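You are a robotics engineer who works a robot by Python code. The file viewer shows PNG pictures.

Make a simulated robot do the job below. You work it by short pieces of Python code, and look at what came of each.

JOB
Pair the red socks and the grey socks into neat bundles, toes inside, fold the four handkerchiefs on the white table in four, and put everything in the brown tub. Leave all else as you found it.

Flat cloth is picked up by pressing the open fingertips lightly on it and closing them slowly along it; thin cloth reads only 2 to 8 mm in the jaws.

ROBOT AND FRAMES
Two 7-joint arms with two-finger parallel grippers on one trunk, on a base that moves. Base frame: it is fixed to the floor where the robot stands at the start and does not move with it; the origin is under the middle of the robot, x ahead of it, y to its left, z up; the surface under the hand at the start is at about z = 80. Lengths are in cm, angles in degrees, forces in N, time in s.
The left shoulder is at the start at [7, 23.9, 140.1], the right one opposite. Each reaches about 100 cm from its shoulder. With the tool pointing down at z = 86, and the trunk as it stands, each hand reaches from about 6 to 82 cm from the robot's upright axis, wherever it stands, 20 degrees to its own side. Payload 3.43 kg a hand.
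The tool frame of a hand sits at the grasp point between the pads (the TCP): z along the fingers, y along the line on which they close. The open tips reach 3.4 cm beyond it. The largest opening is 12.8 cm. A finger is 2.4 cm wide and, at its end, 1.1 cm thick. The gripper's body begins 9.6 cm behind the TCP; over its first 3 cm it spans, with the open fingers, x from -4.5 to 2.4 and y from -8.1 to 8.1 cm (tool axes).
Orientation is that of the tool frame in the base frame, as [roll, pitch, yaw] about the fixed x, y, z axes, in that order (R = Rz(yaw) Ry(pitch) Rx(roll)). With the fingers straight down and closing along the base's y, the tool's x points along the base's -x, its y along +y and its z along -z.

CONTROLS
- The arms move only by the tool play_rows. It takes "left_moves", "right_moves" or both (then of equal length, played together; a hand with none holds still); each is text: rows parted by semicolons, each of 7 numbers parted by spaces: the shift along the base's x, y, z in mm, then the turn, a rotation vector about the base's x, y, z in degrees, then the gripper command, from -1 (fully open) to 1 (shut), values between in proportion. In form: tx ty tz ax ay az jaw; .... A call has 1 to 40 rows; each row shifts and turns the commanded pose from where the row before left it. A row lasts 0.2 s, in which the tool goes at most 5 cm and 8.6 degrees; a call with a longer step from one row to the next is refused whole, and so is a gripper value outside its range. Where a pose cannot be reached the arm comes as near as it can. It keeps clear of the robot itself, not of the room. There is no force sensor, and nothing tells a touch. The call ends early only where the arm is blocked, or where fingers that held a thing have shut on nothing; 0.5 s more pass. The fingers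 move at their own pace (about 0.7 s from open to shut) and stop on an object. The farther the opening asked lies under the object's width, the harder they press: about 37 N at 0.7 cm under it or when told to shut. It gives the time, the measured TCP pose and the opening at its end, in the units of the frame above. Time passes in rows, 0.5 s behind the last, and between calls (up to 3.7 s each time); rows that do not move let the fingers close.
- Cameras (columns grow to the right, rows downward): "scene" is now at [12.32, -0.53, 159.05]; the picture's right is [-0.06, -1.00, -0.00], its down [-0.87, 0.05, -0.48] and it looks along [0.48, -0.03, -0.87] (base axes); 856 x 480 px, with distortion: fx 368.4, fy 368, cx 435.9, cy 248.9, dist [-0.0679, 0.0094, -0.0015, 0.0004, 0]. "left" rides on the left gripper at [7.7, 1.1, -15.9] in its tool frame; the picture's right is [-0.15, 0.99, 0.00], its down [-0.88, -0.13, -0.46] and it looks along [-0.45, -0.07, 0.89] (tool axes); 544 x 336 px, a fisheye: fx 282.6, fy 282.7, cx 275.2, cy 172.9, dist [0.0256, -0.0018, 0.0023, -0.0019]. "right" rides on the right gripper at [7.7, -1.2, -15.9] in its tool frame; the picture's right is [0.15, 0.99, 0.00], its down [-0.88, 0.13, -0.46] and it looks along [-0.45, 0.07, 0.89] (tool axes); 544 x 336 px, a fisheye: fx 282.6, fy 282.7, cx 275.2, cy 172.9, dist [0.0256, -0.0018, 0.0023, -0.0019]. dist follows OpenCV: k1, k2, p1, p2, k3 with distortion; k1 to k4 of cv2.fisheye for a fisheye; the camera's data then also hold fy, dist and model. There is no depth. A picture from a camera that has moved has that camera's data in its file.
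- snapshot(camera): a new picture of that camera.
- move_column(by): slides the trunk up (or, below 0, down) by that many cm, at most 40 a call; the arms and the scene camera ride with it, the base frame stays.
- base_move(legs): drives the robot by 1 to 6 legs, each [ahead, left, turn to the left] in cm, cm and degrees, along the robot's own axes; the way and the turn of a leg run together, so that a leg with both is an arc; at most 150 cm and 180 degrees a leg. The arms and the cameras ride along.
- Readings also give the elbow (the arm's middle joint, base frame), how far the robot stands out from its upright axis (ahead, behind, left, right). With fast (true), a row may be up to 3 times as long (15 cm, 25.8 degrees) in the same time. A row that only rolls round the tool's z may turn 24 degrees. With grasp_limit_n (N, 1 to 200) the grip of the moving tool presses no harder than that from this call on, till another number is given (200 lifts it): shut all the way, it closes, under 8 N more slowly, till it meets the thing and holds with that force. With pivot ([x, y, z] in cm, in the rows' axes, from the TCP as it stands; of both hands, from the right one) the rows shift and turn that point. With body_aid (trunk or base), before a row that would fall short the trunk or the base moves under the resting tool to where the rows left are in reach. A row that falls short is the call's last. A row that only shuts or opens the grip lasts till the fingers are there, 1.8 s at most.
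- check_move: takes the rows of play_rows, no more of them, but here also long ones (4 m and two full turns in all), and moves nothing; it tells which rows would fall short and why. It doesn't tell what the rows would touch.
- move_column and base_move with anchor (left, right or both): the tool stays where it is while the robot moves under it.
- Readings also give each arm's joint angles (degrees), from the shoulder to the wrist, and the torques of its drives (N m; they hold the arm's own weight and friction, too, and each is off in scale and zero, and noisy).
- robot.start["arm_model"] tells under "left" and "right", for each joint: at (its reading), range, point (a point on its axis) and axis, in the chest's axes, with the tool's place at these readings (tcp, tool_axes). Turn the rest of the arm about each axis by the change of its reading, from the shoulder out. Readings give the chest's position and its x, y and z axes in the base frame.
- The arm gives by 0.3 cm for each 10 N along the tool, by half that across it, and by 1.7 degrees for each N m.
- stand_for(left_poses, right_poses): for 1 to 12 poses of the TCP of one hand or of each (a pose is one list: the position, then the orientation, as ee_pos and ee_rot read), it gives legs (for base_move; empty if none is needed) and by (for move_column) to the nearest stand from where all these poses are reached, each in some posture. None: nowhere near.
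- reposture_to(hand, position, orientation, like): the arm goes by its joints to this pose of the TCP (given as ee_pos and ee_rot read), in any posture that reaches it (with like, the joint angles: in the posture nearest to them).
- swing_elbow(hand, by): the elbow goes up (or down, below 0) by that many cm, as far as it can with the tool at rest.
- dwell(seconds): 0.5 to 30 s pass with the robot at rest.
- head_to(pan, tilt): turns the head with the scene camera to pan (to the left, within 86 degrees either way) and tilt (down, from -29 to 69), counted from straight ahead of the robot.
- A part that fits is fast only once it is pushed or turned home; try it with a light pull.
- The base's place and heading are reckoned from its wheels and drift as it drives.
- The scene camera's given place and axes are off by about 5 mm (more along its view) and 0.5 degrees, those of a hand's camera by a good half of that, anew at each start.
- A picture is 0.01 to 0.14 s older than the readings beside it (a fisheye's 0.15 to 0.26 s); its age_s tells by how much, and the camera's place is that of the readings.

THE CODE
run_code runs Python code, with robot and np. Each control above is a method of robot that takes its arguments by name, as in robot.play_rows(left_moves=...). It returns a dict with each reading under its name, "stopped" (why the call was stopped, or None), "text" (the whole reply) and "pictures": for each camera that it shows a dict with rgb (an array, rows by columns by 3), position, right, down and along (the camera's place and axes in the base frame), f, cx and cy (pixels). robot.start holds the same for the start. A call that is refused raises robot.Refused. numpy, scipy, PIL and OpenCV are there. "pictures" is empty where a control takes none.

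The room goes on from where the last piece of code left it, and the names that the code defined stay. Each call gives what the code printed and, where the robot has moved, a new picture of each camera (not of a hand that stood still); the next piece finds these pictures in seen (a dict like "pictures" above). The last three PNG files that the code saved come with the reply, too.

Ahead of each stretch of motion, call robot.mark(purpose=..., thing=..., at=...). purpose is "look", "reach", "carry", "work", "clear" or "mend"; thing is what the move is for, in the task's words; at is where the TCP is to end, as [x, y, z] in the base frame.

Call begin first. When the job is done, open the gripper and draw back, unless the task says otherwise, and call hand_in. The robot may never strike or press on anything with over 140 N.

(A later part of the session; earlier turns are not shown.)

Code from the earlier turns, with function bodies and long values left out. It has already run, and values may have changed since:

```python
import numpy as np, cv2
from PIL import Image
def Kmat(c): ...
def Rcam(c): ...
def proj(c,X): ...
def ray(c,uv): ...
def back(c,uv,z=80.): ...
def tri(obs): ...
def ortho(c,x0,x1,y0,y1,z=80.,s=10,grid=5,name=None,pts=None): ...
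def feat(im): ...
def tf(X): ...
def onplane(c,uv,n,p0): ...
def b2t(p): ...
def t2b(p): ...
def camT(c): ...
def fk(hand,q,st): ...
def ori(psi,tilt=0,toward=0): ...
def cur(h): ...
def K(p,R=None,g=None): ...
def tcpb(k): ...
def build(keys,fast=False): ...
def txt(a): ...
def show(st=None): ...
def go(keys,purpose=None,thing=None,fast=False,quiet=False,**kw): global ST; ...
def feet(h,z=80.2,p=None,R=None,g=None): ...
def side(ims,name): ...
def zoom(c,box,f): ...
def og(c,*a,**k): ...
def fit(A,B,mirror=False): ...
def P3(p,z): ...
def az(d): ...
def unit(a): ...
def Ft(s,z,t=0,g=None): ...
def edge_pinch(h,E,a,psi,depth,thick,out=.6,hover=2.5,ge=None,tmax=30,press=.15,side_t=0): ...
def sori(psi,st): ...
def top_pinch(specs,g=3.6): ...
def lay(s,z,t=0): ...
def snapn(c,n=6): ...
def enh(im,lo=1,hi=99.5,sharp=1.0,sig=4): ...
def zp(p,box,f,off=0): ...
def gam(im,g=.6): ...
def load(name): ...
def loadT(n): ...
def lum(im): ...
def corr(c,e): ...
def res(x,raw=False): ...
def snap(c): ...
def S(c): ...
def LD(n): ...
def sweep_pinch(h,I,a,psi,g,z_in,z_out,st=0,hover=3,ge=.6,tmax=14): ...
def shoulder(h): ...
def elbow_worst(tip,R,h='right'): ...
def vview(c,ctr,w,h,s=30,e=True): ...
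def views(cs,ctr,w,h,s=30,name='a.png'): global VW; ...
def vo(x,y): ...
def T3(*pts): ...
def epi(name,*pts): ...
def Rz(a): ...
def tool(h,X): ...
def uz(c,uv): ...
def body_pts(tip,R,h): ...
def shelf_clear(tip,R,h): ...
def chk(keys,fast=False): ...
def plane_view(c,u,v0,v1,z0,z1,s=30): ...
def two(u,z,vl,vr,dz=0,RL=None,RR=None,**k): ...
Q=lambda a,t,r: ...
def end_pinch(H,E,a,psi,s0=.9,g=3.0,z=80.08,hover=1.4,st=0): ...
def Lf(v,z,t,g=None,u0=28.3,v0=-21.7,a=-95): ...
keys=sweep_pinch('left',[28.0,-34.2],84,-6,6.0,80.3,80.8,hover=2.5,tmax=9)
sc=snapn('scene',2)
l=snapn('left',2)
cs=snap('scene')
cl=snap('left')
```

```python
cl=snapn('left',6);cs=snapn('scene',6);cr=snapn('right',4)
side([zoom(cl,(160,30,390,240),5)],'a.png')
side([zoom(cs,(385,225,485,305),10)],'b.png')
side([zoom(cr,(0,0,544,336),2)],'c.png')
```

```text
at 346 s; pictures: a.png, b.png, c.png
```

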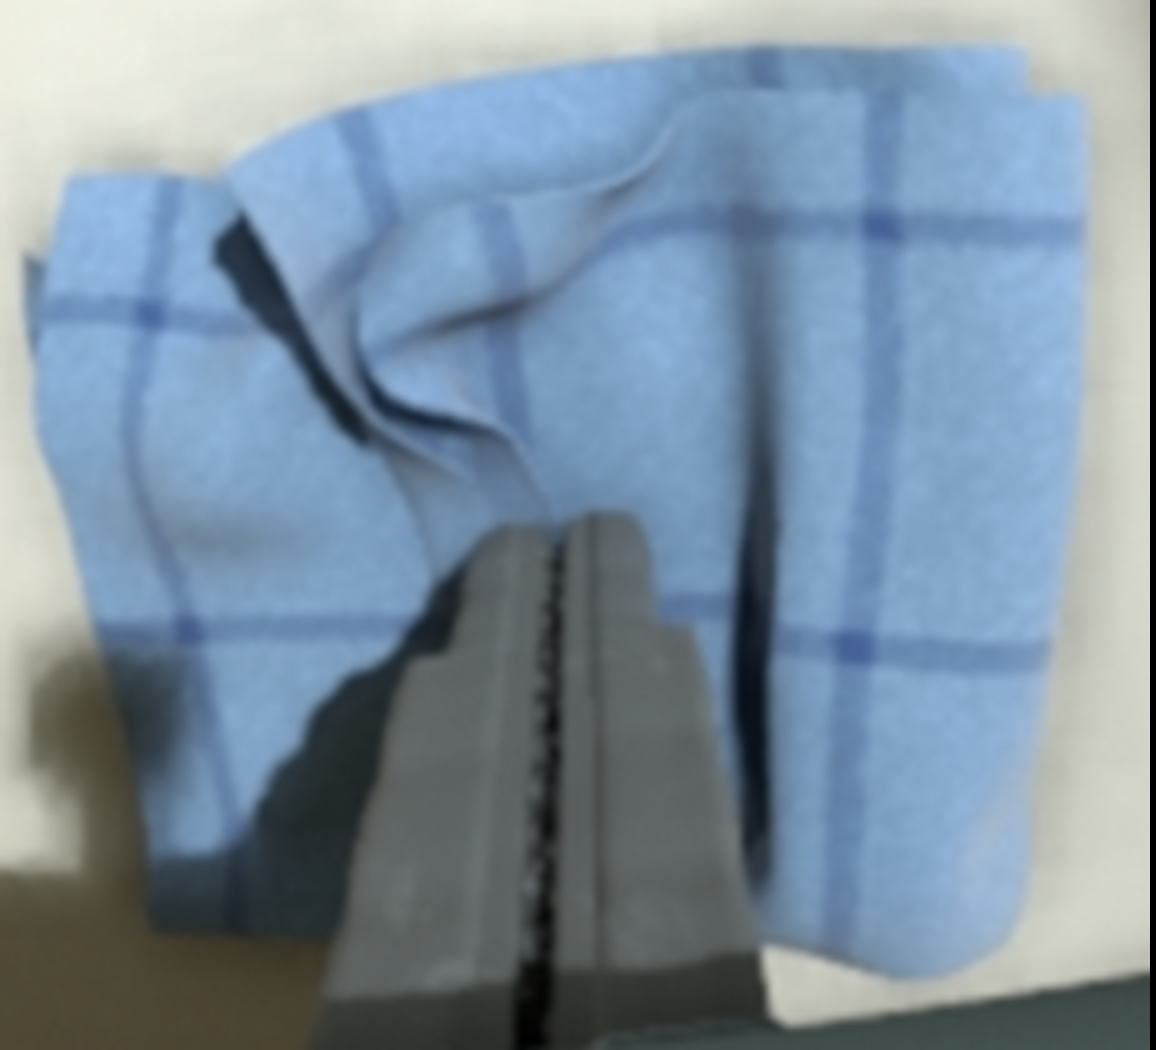

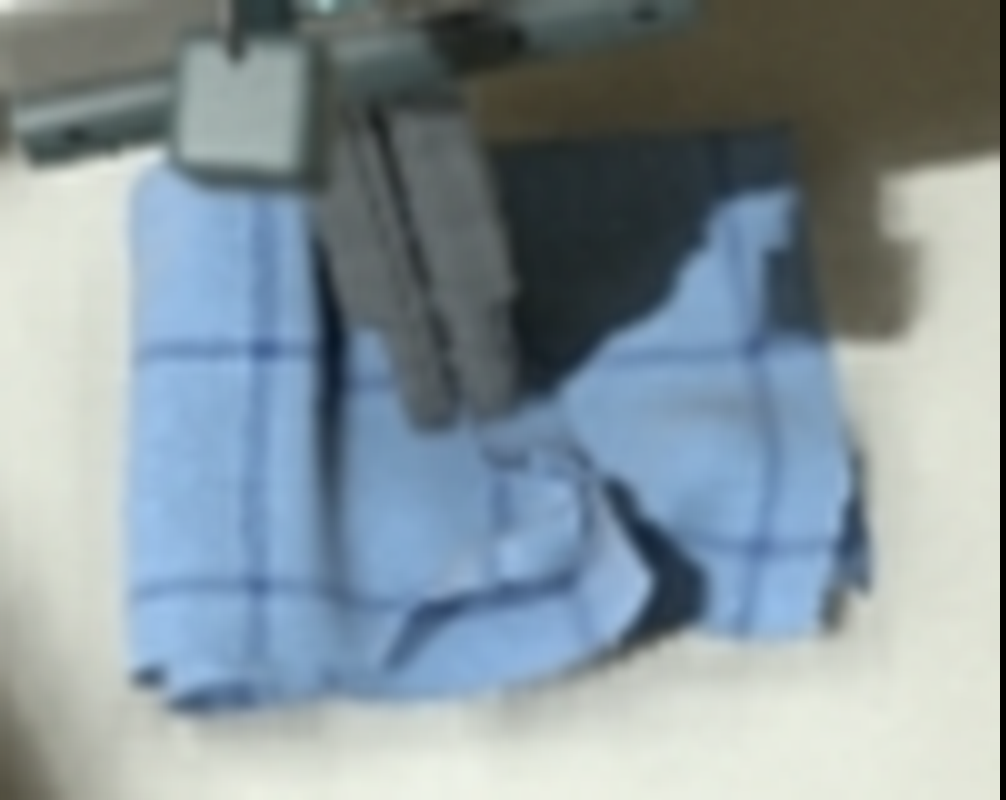

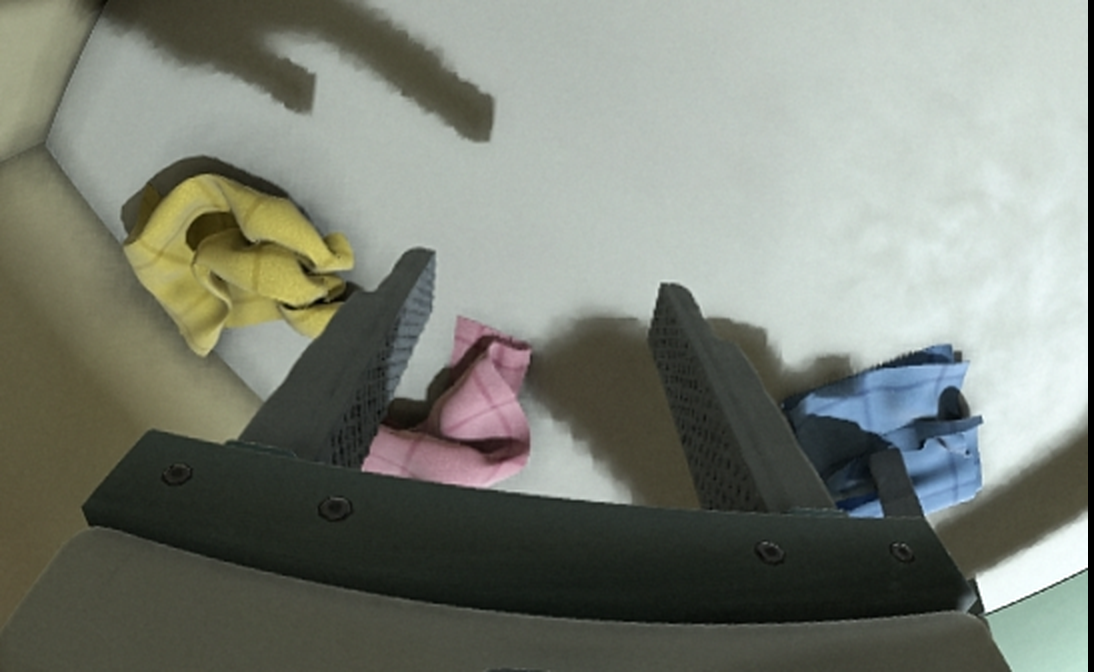

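```python
p,R=cur('left')
keys=[dict(L=K(p+[-.1,-.8,2.0]),v=1.0),dict(L=K(p+[-.3,-3,2.3]),v=1.2)]
if chk(keys): go(keys,'mend','blue handkerchief')
cl=snapn('left',4);cs=snapn('scene',4);cr=snapn('right',4)
side([zoom(cl,(150,30,400,250),4.5)],'a.png')
side([zoom(cs,(385,225,485,305),8),zoom(cr,(380,150,510,270),6)],'b.png')
```

```text
5 rows: every row is in reach
left err [-0.03  0.04 -0.03] 0.2
left tip [ 27.62 -37.41  82.83] fingers [-0.02 -0.15 -0.99] open 0.16 elbow [ 23.   0. 115.] q [74, 14, -93, 89, 75, -75, 82] tq [27.62, -1.53, 9.1, 2.29]
right tip [ 35.99 -62.13  91.95] fingers [ 0.21  0.   -0.98] open 7.98 elbow [ -0. -77. 116.] q [71, 40, -71, 87, 69, -85, -13] tq [26.19, 2.12, 9.09, 2.53]
t 347.0 chest z 126.6 stopped: None
at 347 s; pictures: scene, left, a.png, b.png
```

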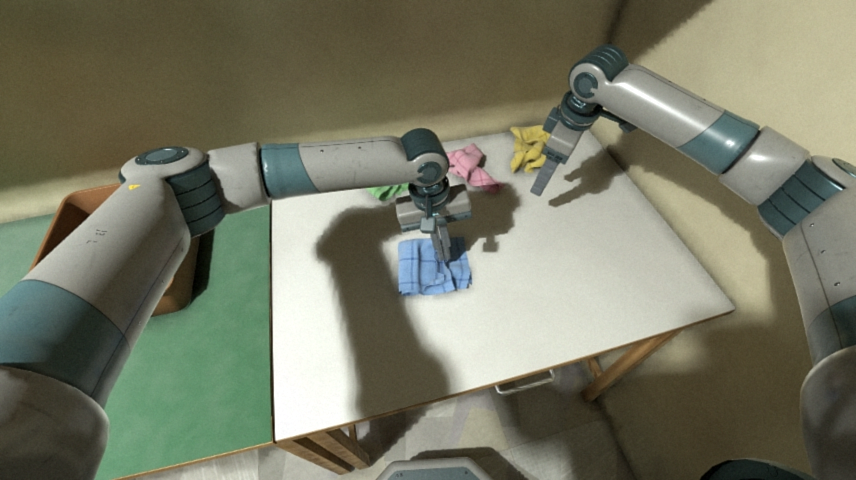

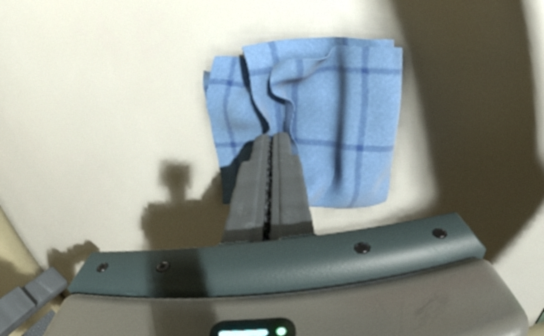

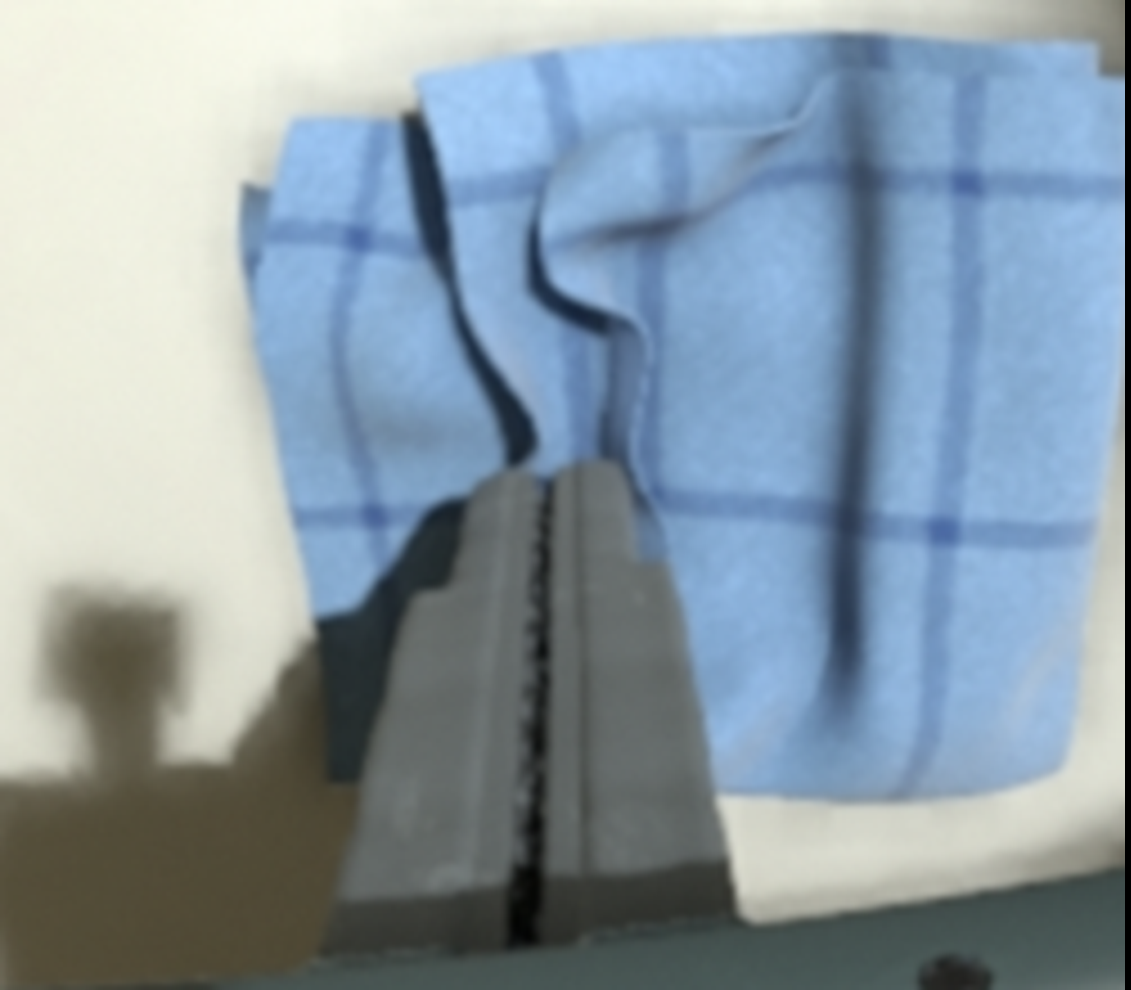

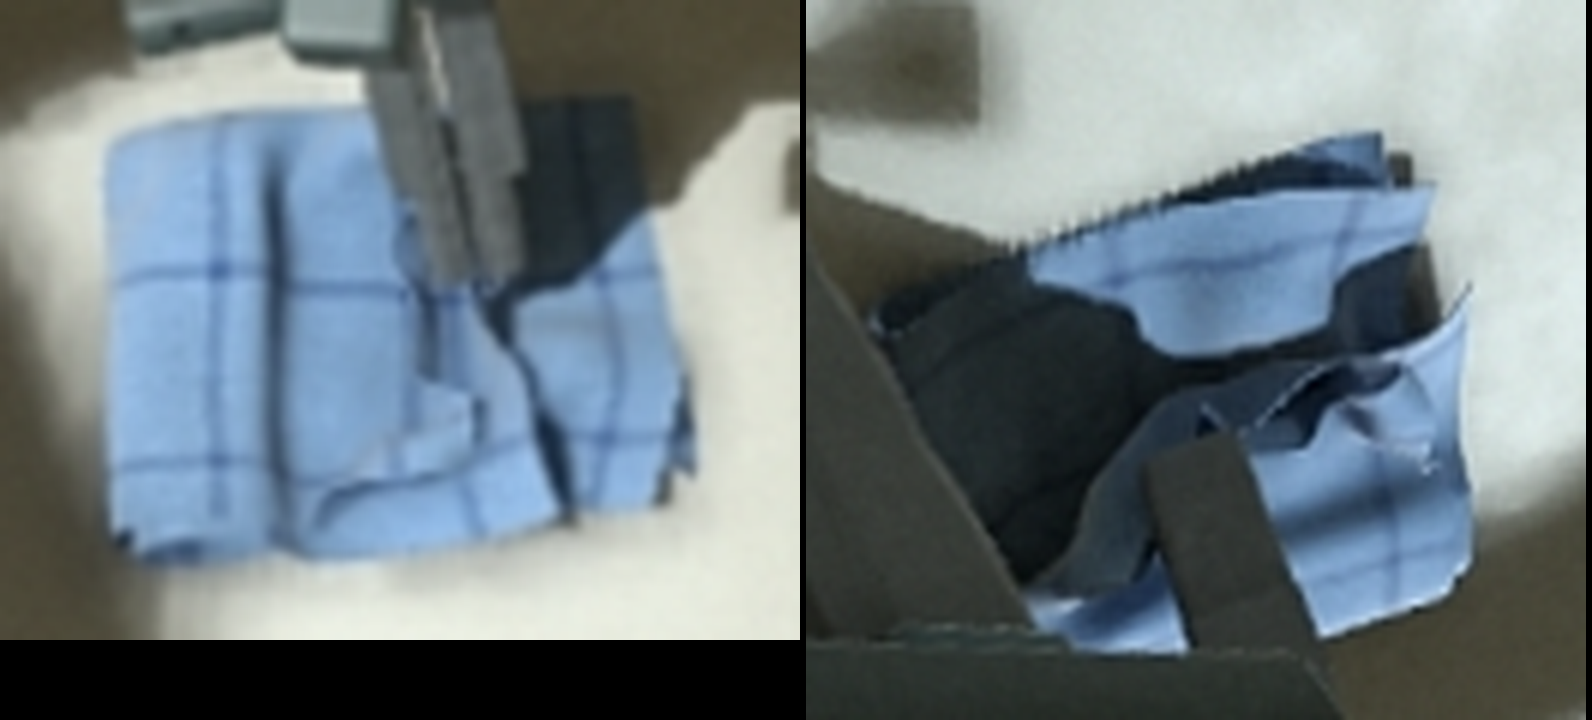

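```python
def Lp(x,y): return (cl,(150+x/4.5-.5,30+y/4.5-.5))
def Sp(x,y): return (cs,(385+x/8-.5,225+y/8-.5))
def Rp(x,y): return (cr,(380+(x-806)/6-.5,150+y/6-.5))
def tt(*a):
    X,e=tri(list(a));print(np.round(X,2),[float(np.round(np.linalg.norm(q),1)) for q in e]);return X
A=tt(Lp(418,75),Sp(558,518),Rp(1471,284))
B=tt(Lp(293,118),Sp(652,505),Rp(1434,183))
C=tt(Lp(243,185),Sp(694,474),Rp(1380,132))
D=tt(Lp(360,238),Sp(605,435),Rp(1357,228))
# inner-layer edge: intersect the left camera's edge rays with the right camera's edge curve
from scipy.interpolate import interp1d
edgeR=np.array([(1471,284),(1445,320),(1400,345),(1345,358),(1260,362),(1210,373),(1165,398),(1125,440),(1095,490),(1075,535),(1040,580)],float)
dense=np.vstack([np.linspace(a,b,20) for a,b in zip(edgeR[:-1],edgeR[1:])])
for q in [(432,140),(447,210),(455,280),(480,340),(520,400),(537,440),(527,465)]:
    best=min(((sum(np.linalg.norm(k) for k in tri([Lp(*q),Rp(*d)])[1]),i) for i,d in enumerate(dense[::3])))
    print(q,np.round(tri([Lp(*q),Rp(*dense[::3][best[1]])])[0],2),round(best[0],2))
```

```text
[ 19.84 -37.64  81.63] [4.8, 1.6, 1.3]
[ 19.95 -40.24  80.9 ] [3.8, 1.3, 1.1]
[ 20.8  -41.75  80.36] [3.5, 1.3, 0.5]
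[ 22.2  -39.78  80.78] [3.4, 1.5, 1.0]
(432, 140) [ 20.93 -37.83  82.5 ] 0.67
(447, 210) [ 22.03 -37.87  82.65] 0.1
(455, 280) [ 23.17 -38.08  82.58] 0.0
(480, 340) [ 24.34 -38.1   82.04] 0.2
(520, 400) [ 25.71 -37.93  81.23] 0.2
(537, 440) [ 26.57 -37.89  80.99] 0.37
(527, 465) [ 26.93 -38.13  81.24] 0.73
at 347 s; pictures: none, as the robot has not moved
```

```python
def scoop(Q,a,t,g,psi=None):
    "lower finger's lowest corner at Q, fingers lean t toward azimuth a"
    psi=a-90 if psi is None else psi
    d=unit(a);s,c=np.sin(np.radians(t)),np.cos(np.radians(t))
    n=np.array([d[0]*c,d[1]*c,s])
    return K(np.array(Q,float)+n*(g/2+1.1),ori(psi,t,a),g)
def body_low(k):
    p,R,g=k
    return min((p+R[:,2]*(-13-dz)+R[:,1]*y+R[:,0]*x)[2] for dz in(0,3) for y in(-8.1,8.1) for x in(-4.5,2.4))
k1=scoop((22.0,-42.5,83.0),81,56,4.0);k2=scoop((22.3,-40.0,81.15),81,56,4.0)
print(body_low(k2),body_low(scoop((22.3,-40.0,81.15),81,56,0)))
keys=[dict(L=K((27,-30,88),ori(-9,0,0),2),R=K((26,-52,89),ori(10,35,70),5)),dict(L=K((27,-22,89),ori(-9,15,-99),4),R=k1),dict(R=k2,v=1.5)]
print(chk(keys))
```

```text
84.27431988234451 82.61624473723442
right elbow at worst v [-83.0, -80.9, -79.5]
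14 rows: every row is in reach
True
at 347 s; pictures: scene
```

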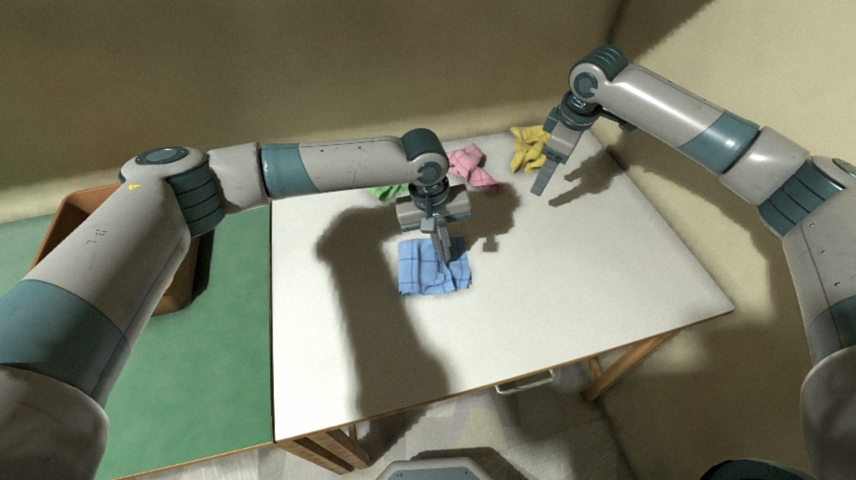

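```python
keys=[dict(L=K((27.6,-37.2,86.5)),R=K((33,-59,91.5),ori(35,18,35),7)),dict(L=K((27,-30,89),ori(-9,0,0),2),R=K((26,-52,89),ori(10,35,70),5)),dict(L=K((27,-22,89),ori(-9,15,-99),4),R=k1),dict(R=k2,v=1.5)]
if chk(keys): go(keys,'mend','blue handkerchief',who='right')
cl=snapn('left',4);cs=snapn('scene',4);cr=snapn('right',4)
side([zoom(cr,(130,20,450,260),3.5)],'a.png')
side([zoom(cs,(385,225,505,315),7),zoom(cl,(100,60,330,260),3.2)],'b.png')
```

```text
right elbow at worst v [-80.5, -83.0, -80.9, -79.5]
14 rows: every row is in reach
left err [ 0.01  0.05 -0.01] 0.2
right err [-0.04  0.08  0.11] 0.3
left tip [ 27.01 -21.95  88.99] fingers [-0.04 -0.26 -0.97] open 3.98 elbow [ 21.  18. 118.] q [75, 38, -88, 110, 80, -73, 74] tq [24.0, 1.0, 9.06, 2.16]
right tip [ 22.53 -38.21  83.83] fingers [ 0.13  0.82 -0.56] open 3.98 elbow [-11. -76. 101.] q [38, 42, -56, 97, 102, -56, 26] tq [18.53, 6.28, 7.48, 5.25]
t 350.2 chest z 126.65 stopped: None
at 350 s; pictures: scene, right, left, a.png, b.png
```

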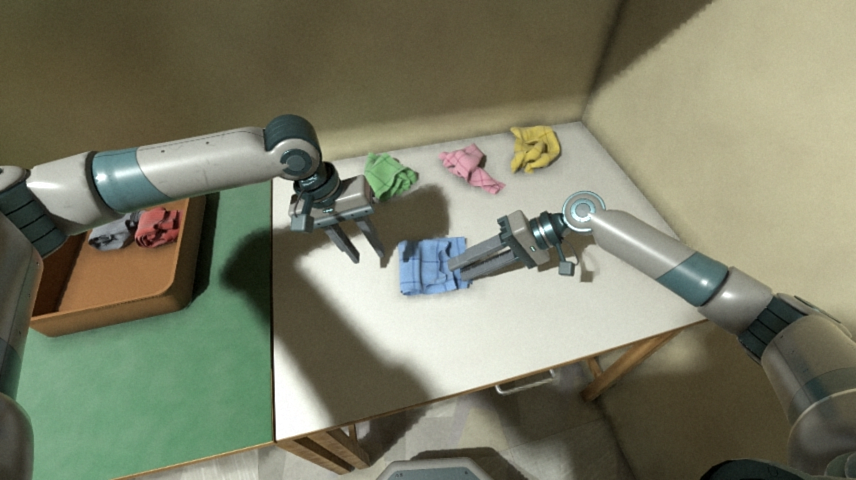

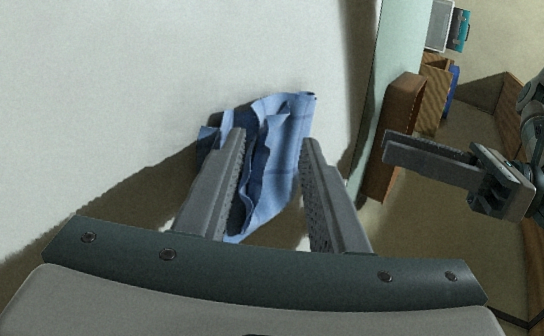

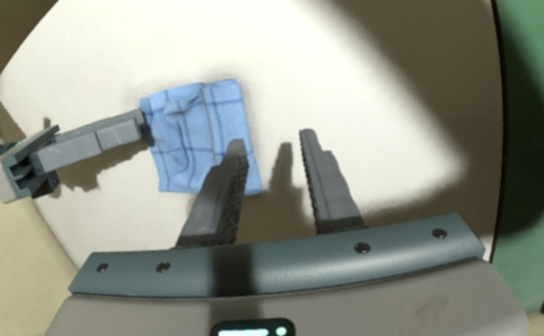

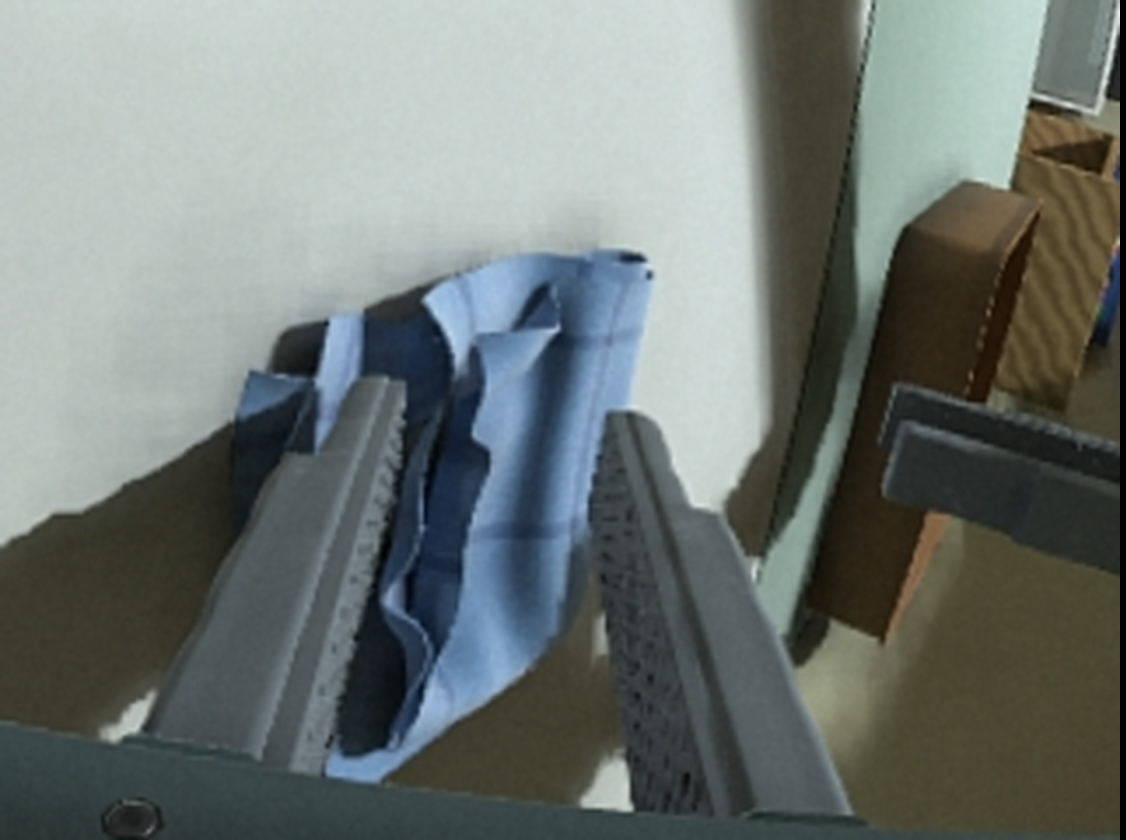

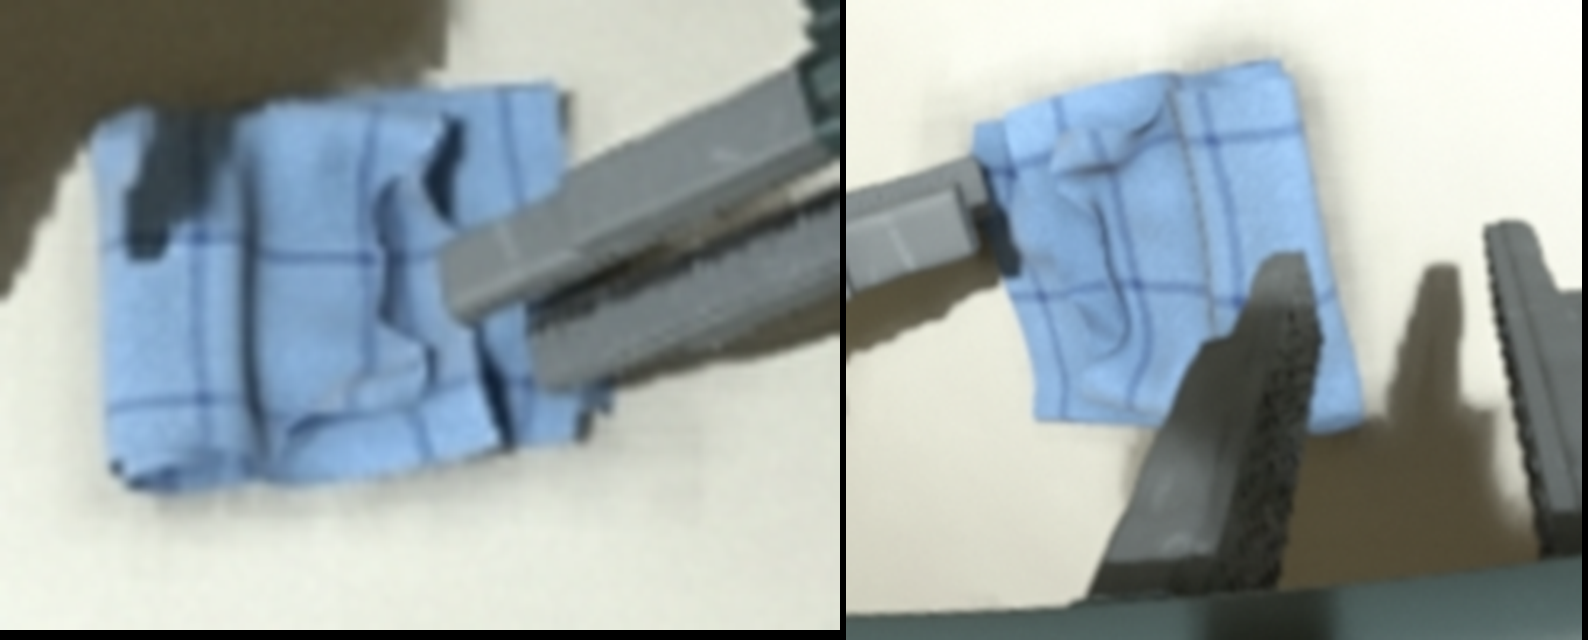

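```python
keys=[dict(R=scoop((22.5,-38.7,80.9),81,56,4.0),v=.9),dict(R=scoop((22.8,-37.2,81.2),81,58,4.0),v=.9),dict(R=scoop((23.4,-36.2,82.3),81,62,4.0),v=.9)]
print([round(body_low(k['R']),1) for k in keys])
if chk(keys): go(keys,'mend','blue handkerchief')
cl=snapn('left',4);cs=snapn('scene',4);cr=snapn('right',4)
side([zoom(cr,(130,20,450,260),3.5)],'a.png')
side([zoom(cs,(385,225,505,315),7),zoom(cl,(100,60,330,260),3.2)],'b.png')
```

```text
[np.float64(84.0), np.float64(83.8), np.float64(84.0)]
right elbow at worst v [-78.7, -78.2, -77.9]
6 rows: every row is in reach
right err [ 0.02  0.01 -0.01] 0.4
left tip [ 27.01 -21.95  88.99] fingers [-0.04 -0.25 -0.97] open 3.98 elbow [ 21.  18. 118.] q [75, 38, -88, 110, 80, -73, 74] tq [24.33, 2.22, 8.77, 2.24]
right tip [ 23.65 -34.75  85.03] fingers [ 0.14  0.87 -0.47] open 3.98 elbow [-10. -74. 100.] q [38, 39, -55, 96, 105, -54, 23] tq [19.18, 5.05, 7.91, 5.08]
t 351.8 chest z 126.64 stopped: None
at 352 s; pictures: scene, right, a.png, b.png
```

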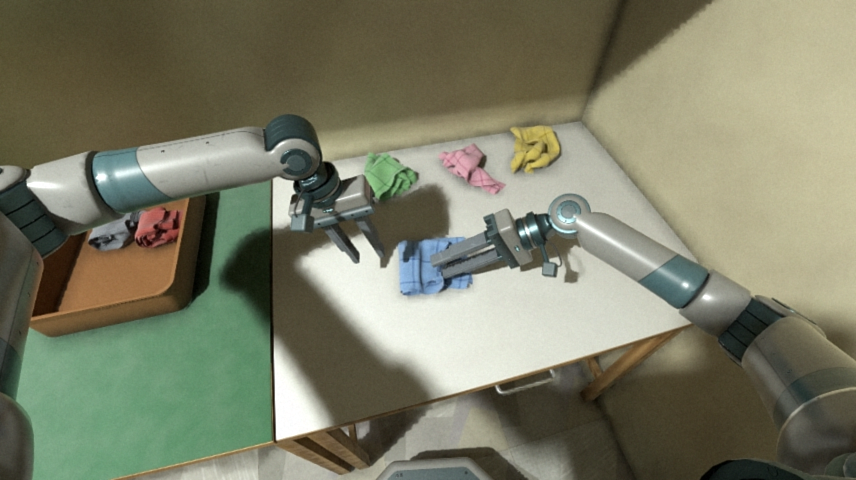

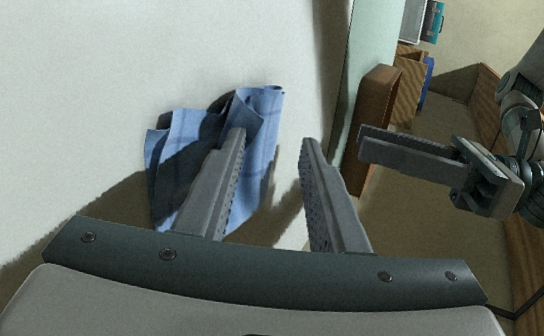

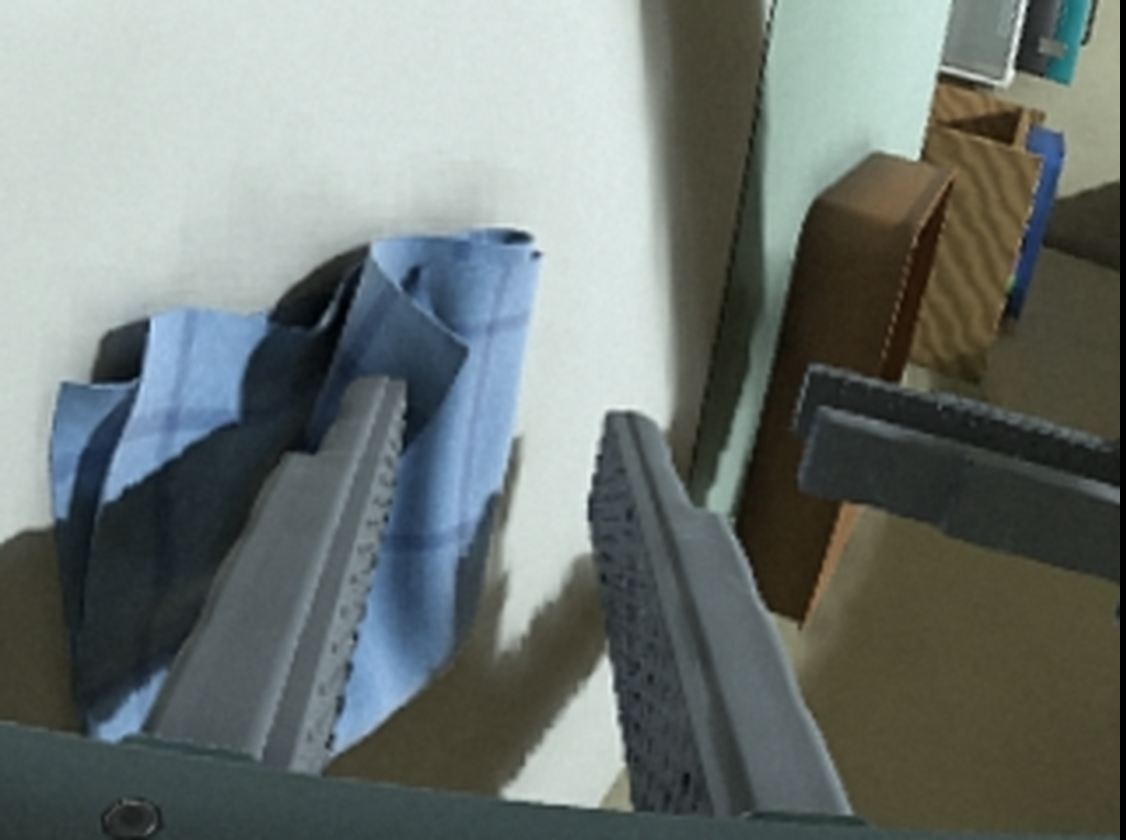

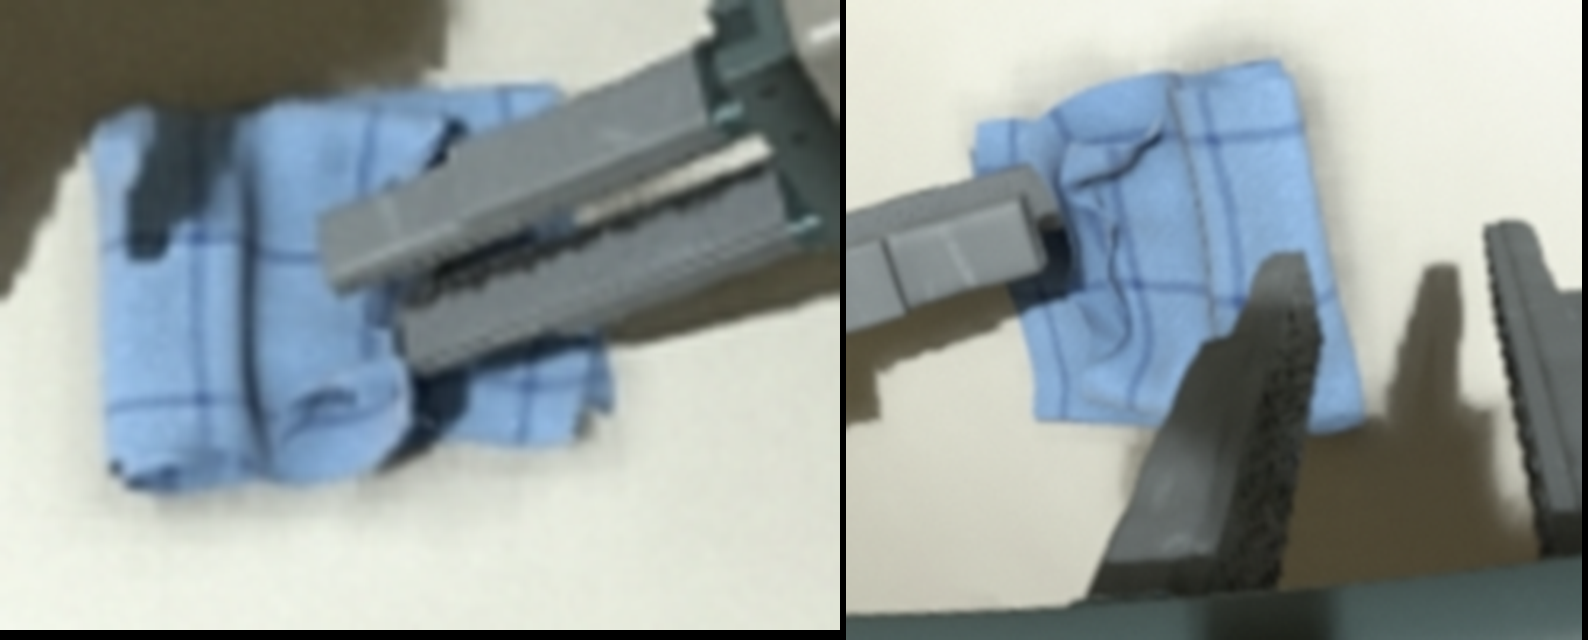

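```python
keys=[dict(R=scoop((25.3,-36.3,81.6),81,52,4.2),v=.9),dict(R=scoop((27.3,-36.6,81.1),81,35,4.4),v=.9),dict(R=scoop((27.5,-36.6,81.0),81,20,4.4),v=.9)]
keys[0]['L']=K((27,-19,90),ori(-9,20,-99),4)
if chk(keys): go(keys,'mend','blue handkerchief',who='right')
cl=snapn('left',4);cs=snapn('scene',4);cr=snapn('right',4)
side([zoom(cr,(130,20,450,260),3.5)],'a.png')
side([zoom(cs,(385,225,505,315),7),zoom(cl,(100,60,330,260),3.2)],'b.png')
```

```text
right elbow at worst v [-76.4, -73.0, -68.9]
9 rows: every row is in reach
left err [-0.01 -0.04  0.  ] 0.4
right err [-0.    0.11 -0.05] 0.4
left tip [ 26.99 -19.04  90.  ] fingers [-0.05 -0.34 -0.94] open 3.98 elbow [ 18.  23. 118.] q [73, 45, -86, 113, 83, -69, 69] tq [22.13, 1.93, 9.26, 1.69]
right tip [ 27.98 -33.43  82.08] fingers [ 0.05  0.34 -0.94] open 4.28 elbow [  4. -68. 108.] q [60, 26, -76, 95, 73, -74, 61] tq [23.62, 0.06, 8.66, 3.84]
t 354.9 chest z 126.74 stopped: None
at 355 s; pictures: scene, right, left, a.png, b.png
```

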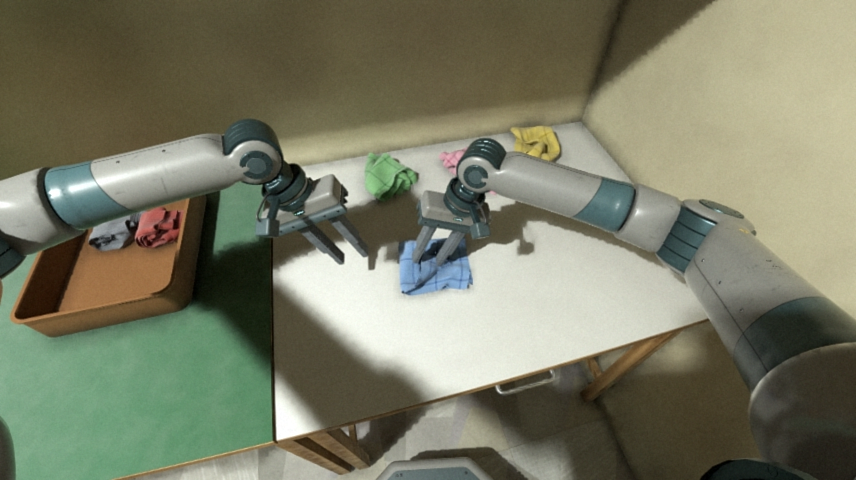

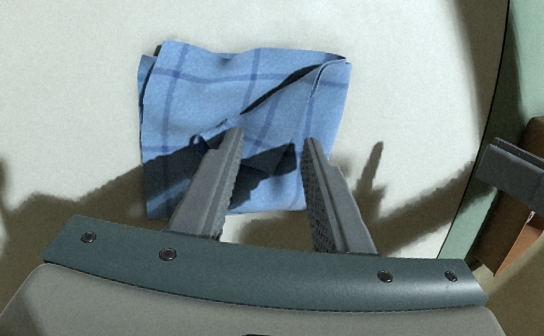

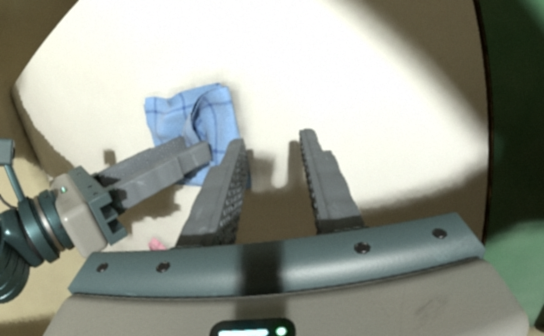

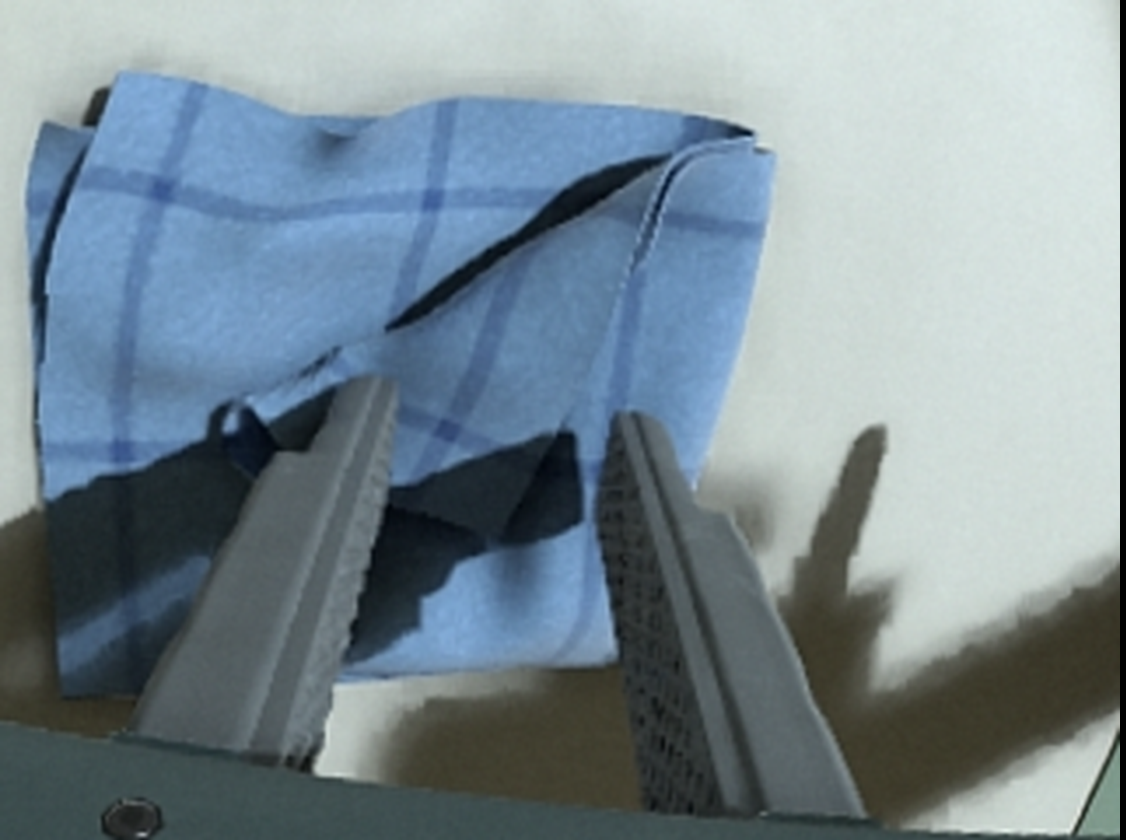

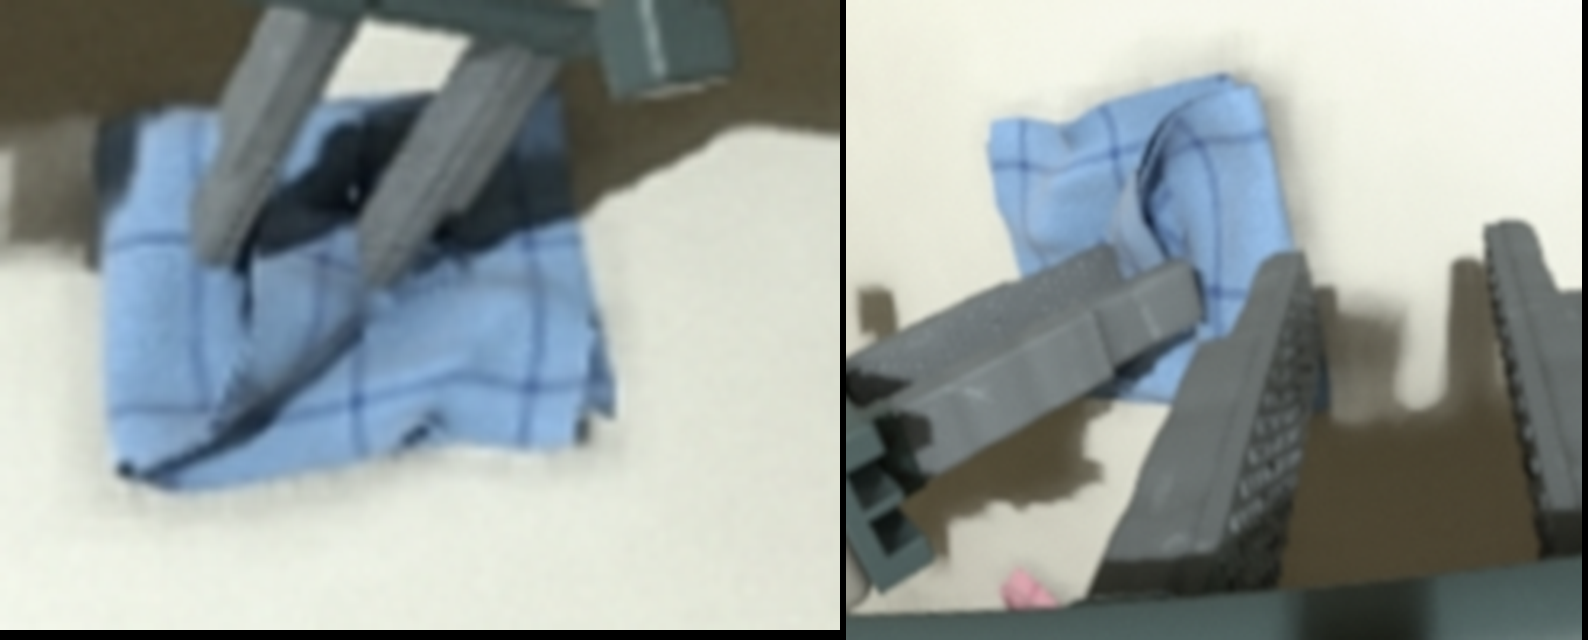

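```python
views([cs,cr,cl],(27,-34,82),18,16,30)
side([gam(zoom(cr,(180,50,370,230),6),.55)],'b.png')
```

```text
at 355 s; pictures: a.png, b.png
```

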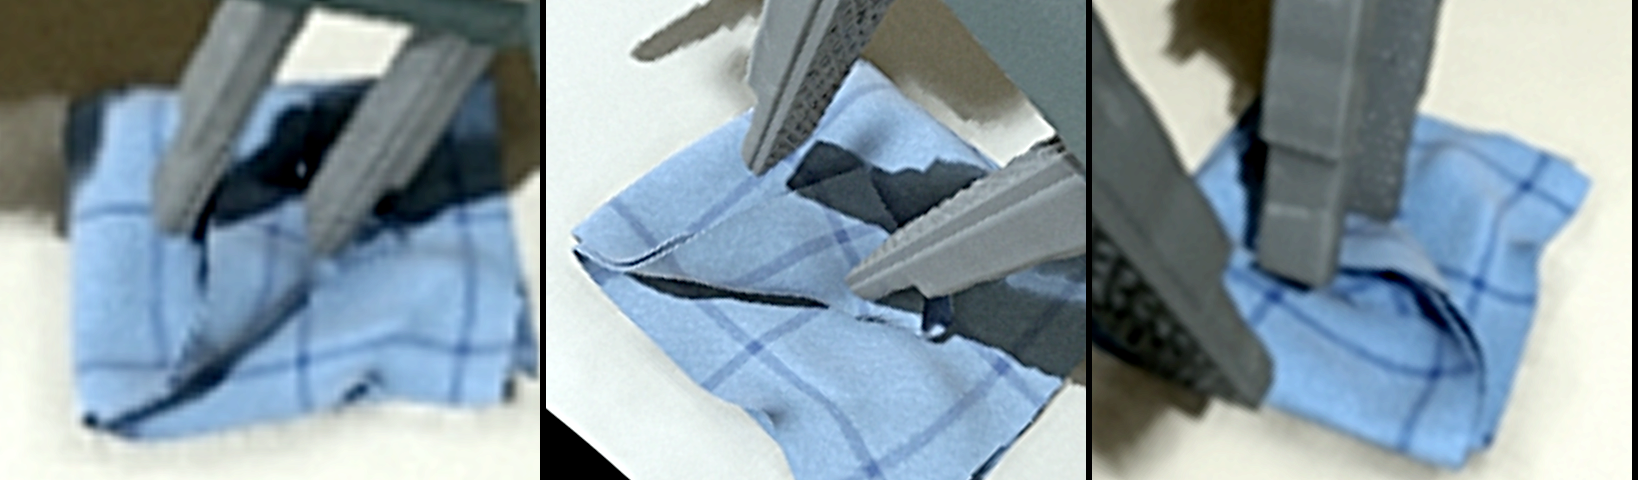

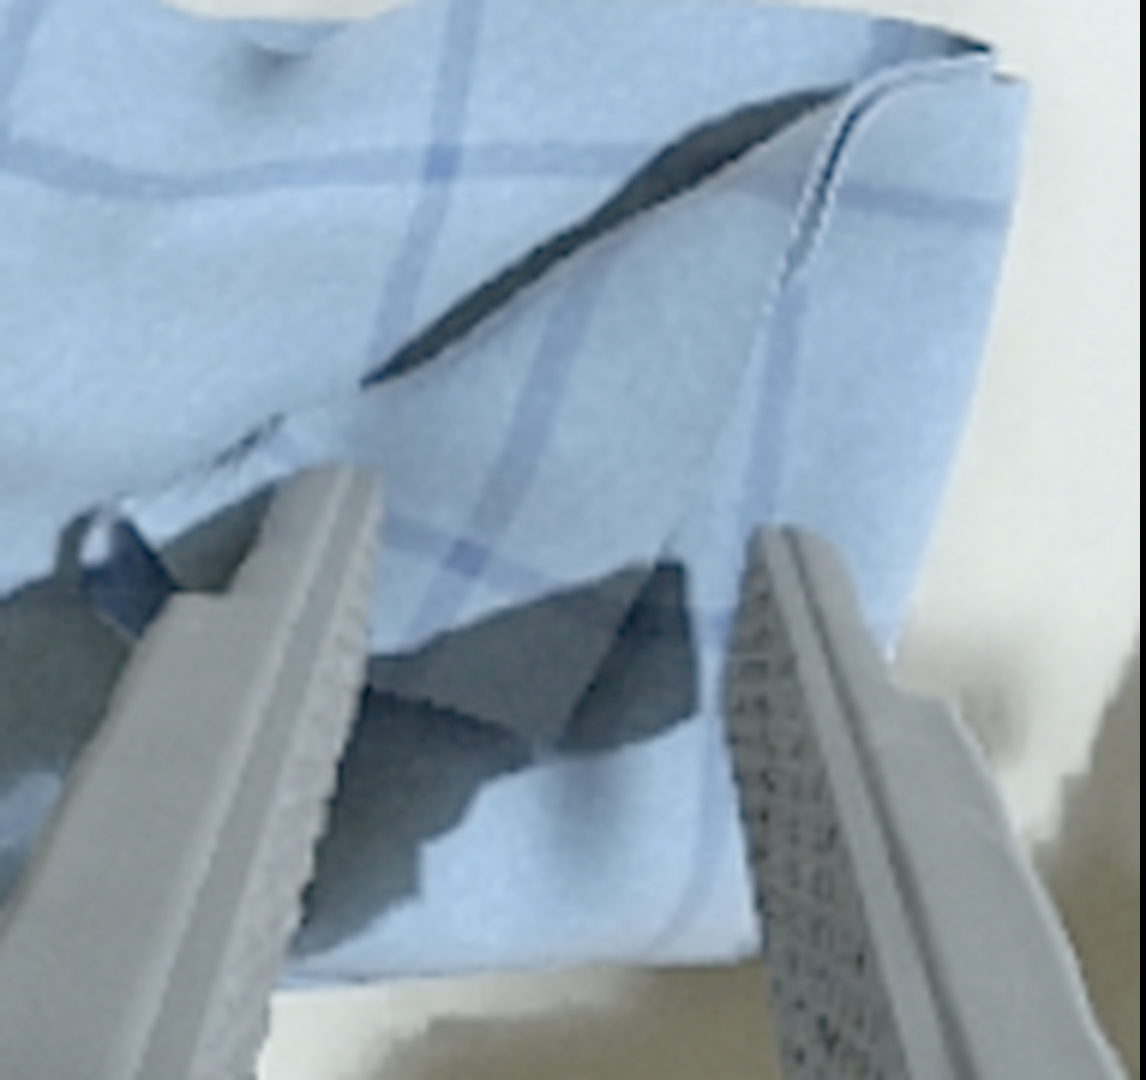

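```python
def match(A,Bs):
    Bs=np.array(Bs,float);dense=np.vstack([np.linspace(a,b,12) for a,b in zip(Bs[:-1],Bs[1:])])
    for q in A:
        r=[(sum(np.linalg.norm(k) for k in tri([vo(*q),vo(*d)])[1]),i) for i,d in enumerate(dense)]
        e,i=min(r);print(q,np.round(dense[i]),np.round(tri([vo(*q),vo(*dense[i])])[0],2),round(e,2))
match([(1345,270),(1380,269),(1410,273),(1440,292),(1465,325)],[(620,263),(650,254),(690,233),(740,212),(800,190),(870,178)])
T3((272,232),(843,237))
T3((262,347),(753,347))
T3((158,232),(625,213),(1438,372))
print(cur('right')[0],np.round(feet('right'),1))
```

```text
(1345, 270) [773. 200.] [ 27.07 -32.1   82.54] 0.5
(1380, 269) [740. 212.] [ 25.83 -31.85  83.19] 0.2
(1410, 273) [713. 223.] [ 24.85 -31.62  83.54] 0.3
(1440, 292) [679. 239.] [ 23.83 -31.15  83.5 ] 0.62
(1465, 325) [645. 256.] [ 22.88 -30.47  83.04] 0.34
[ 28.1 -34.3  80.8] [0.2, 0.5]
[ 23.9 -33.5  79.6] [3.2, 9.0]
[ 24.1 -29.3  84.4] [10.8, 12.9, 15.1]
[ 27.98256304 -33.4319342   82.08324609] [[ 28.8 -35.6  79.5]
 [ 26.5 -35.2  79.5]
 [ 28.7 -36.6  79.1]
 [ 26.3 -36.2  79.1]
 [ 29.5 -31.6  80.9]
 [ 27.1 -31.3  80.9]
 [ 29.6 -30.6  81.3]
 [ 27.3 -30.2  81.3]]
at 355 s; pictures: none, as the robot has not moved
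```

```python
Q=np.array([27.5,-36.6,81.0])
keys=[dict(R=scoop(Q,88,5,4.2),n=3),dict(R=scoop(Q,88,8,2.4),n=3),dict(R=scoop(Q,88,10,.6),n=3),dict(R=K(None,None,0),n=2)]
if chk(keys): go(keys,'mend','blue handkerchief')
cl=snapn('left',3);cs=snapn('scene',3);cr=snapn('right',3)
views([cs,cr,cl],(27,-34,82),18,16,30)
side([gam(zoom(cr,(150,30,400,230),5),.7)],'b.png')
```

```text
right elbow at worst v [-63.6, -65.3, -66.6, -66.6]
11 rows: every row is in reach
right err [-0.01 -0.15  0.02] 0.5
left tip [ 26.99 -19.03  89.98] fingers [-0.05 -0.34 -0.94] open 3.98 elbow [ 18.  23. 118.] q [73, 45, -86, 113, 83, -69, 69] tq [21.98, 2.35, 8.47, 2.2]
right tip [ 27.54 -35.37  81.27] fingers [ 0.01  0.16 -0.99] open 0.16 elbow [  6. -66. 109.] q [64, 23, -80, 93, 70, -82, 58] tq [24.05, -0.69, 8.68, 3.31]
t 358.8 chest z 126.74 stopped: None
at 359 s; pictures: scene, right, a.png, b.png
```

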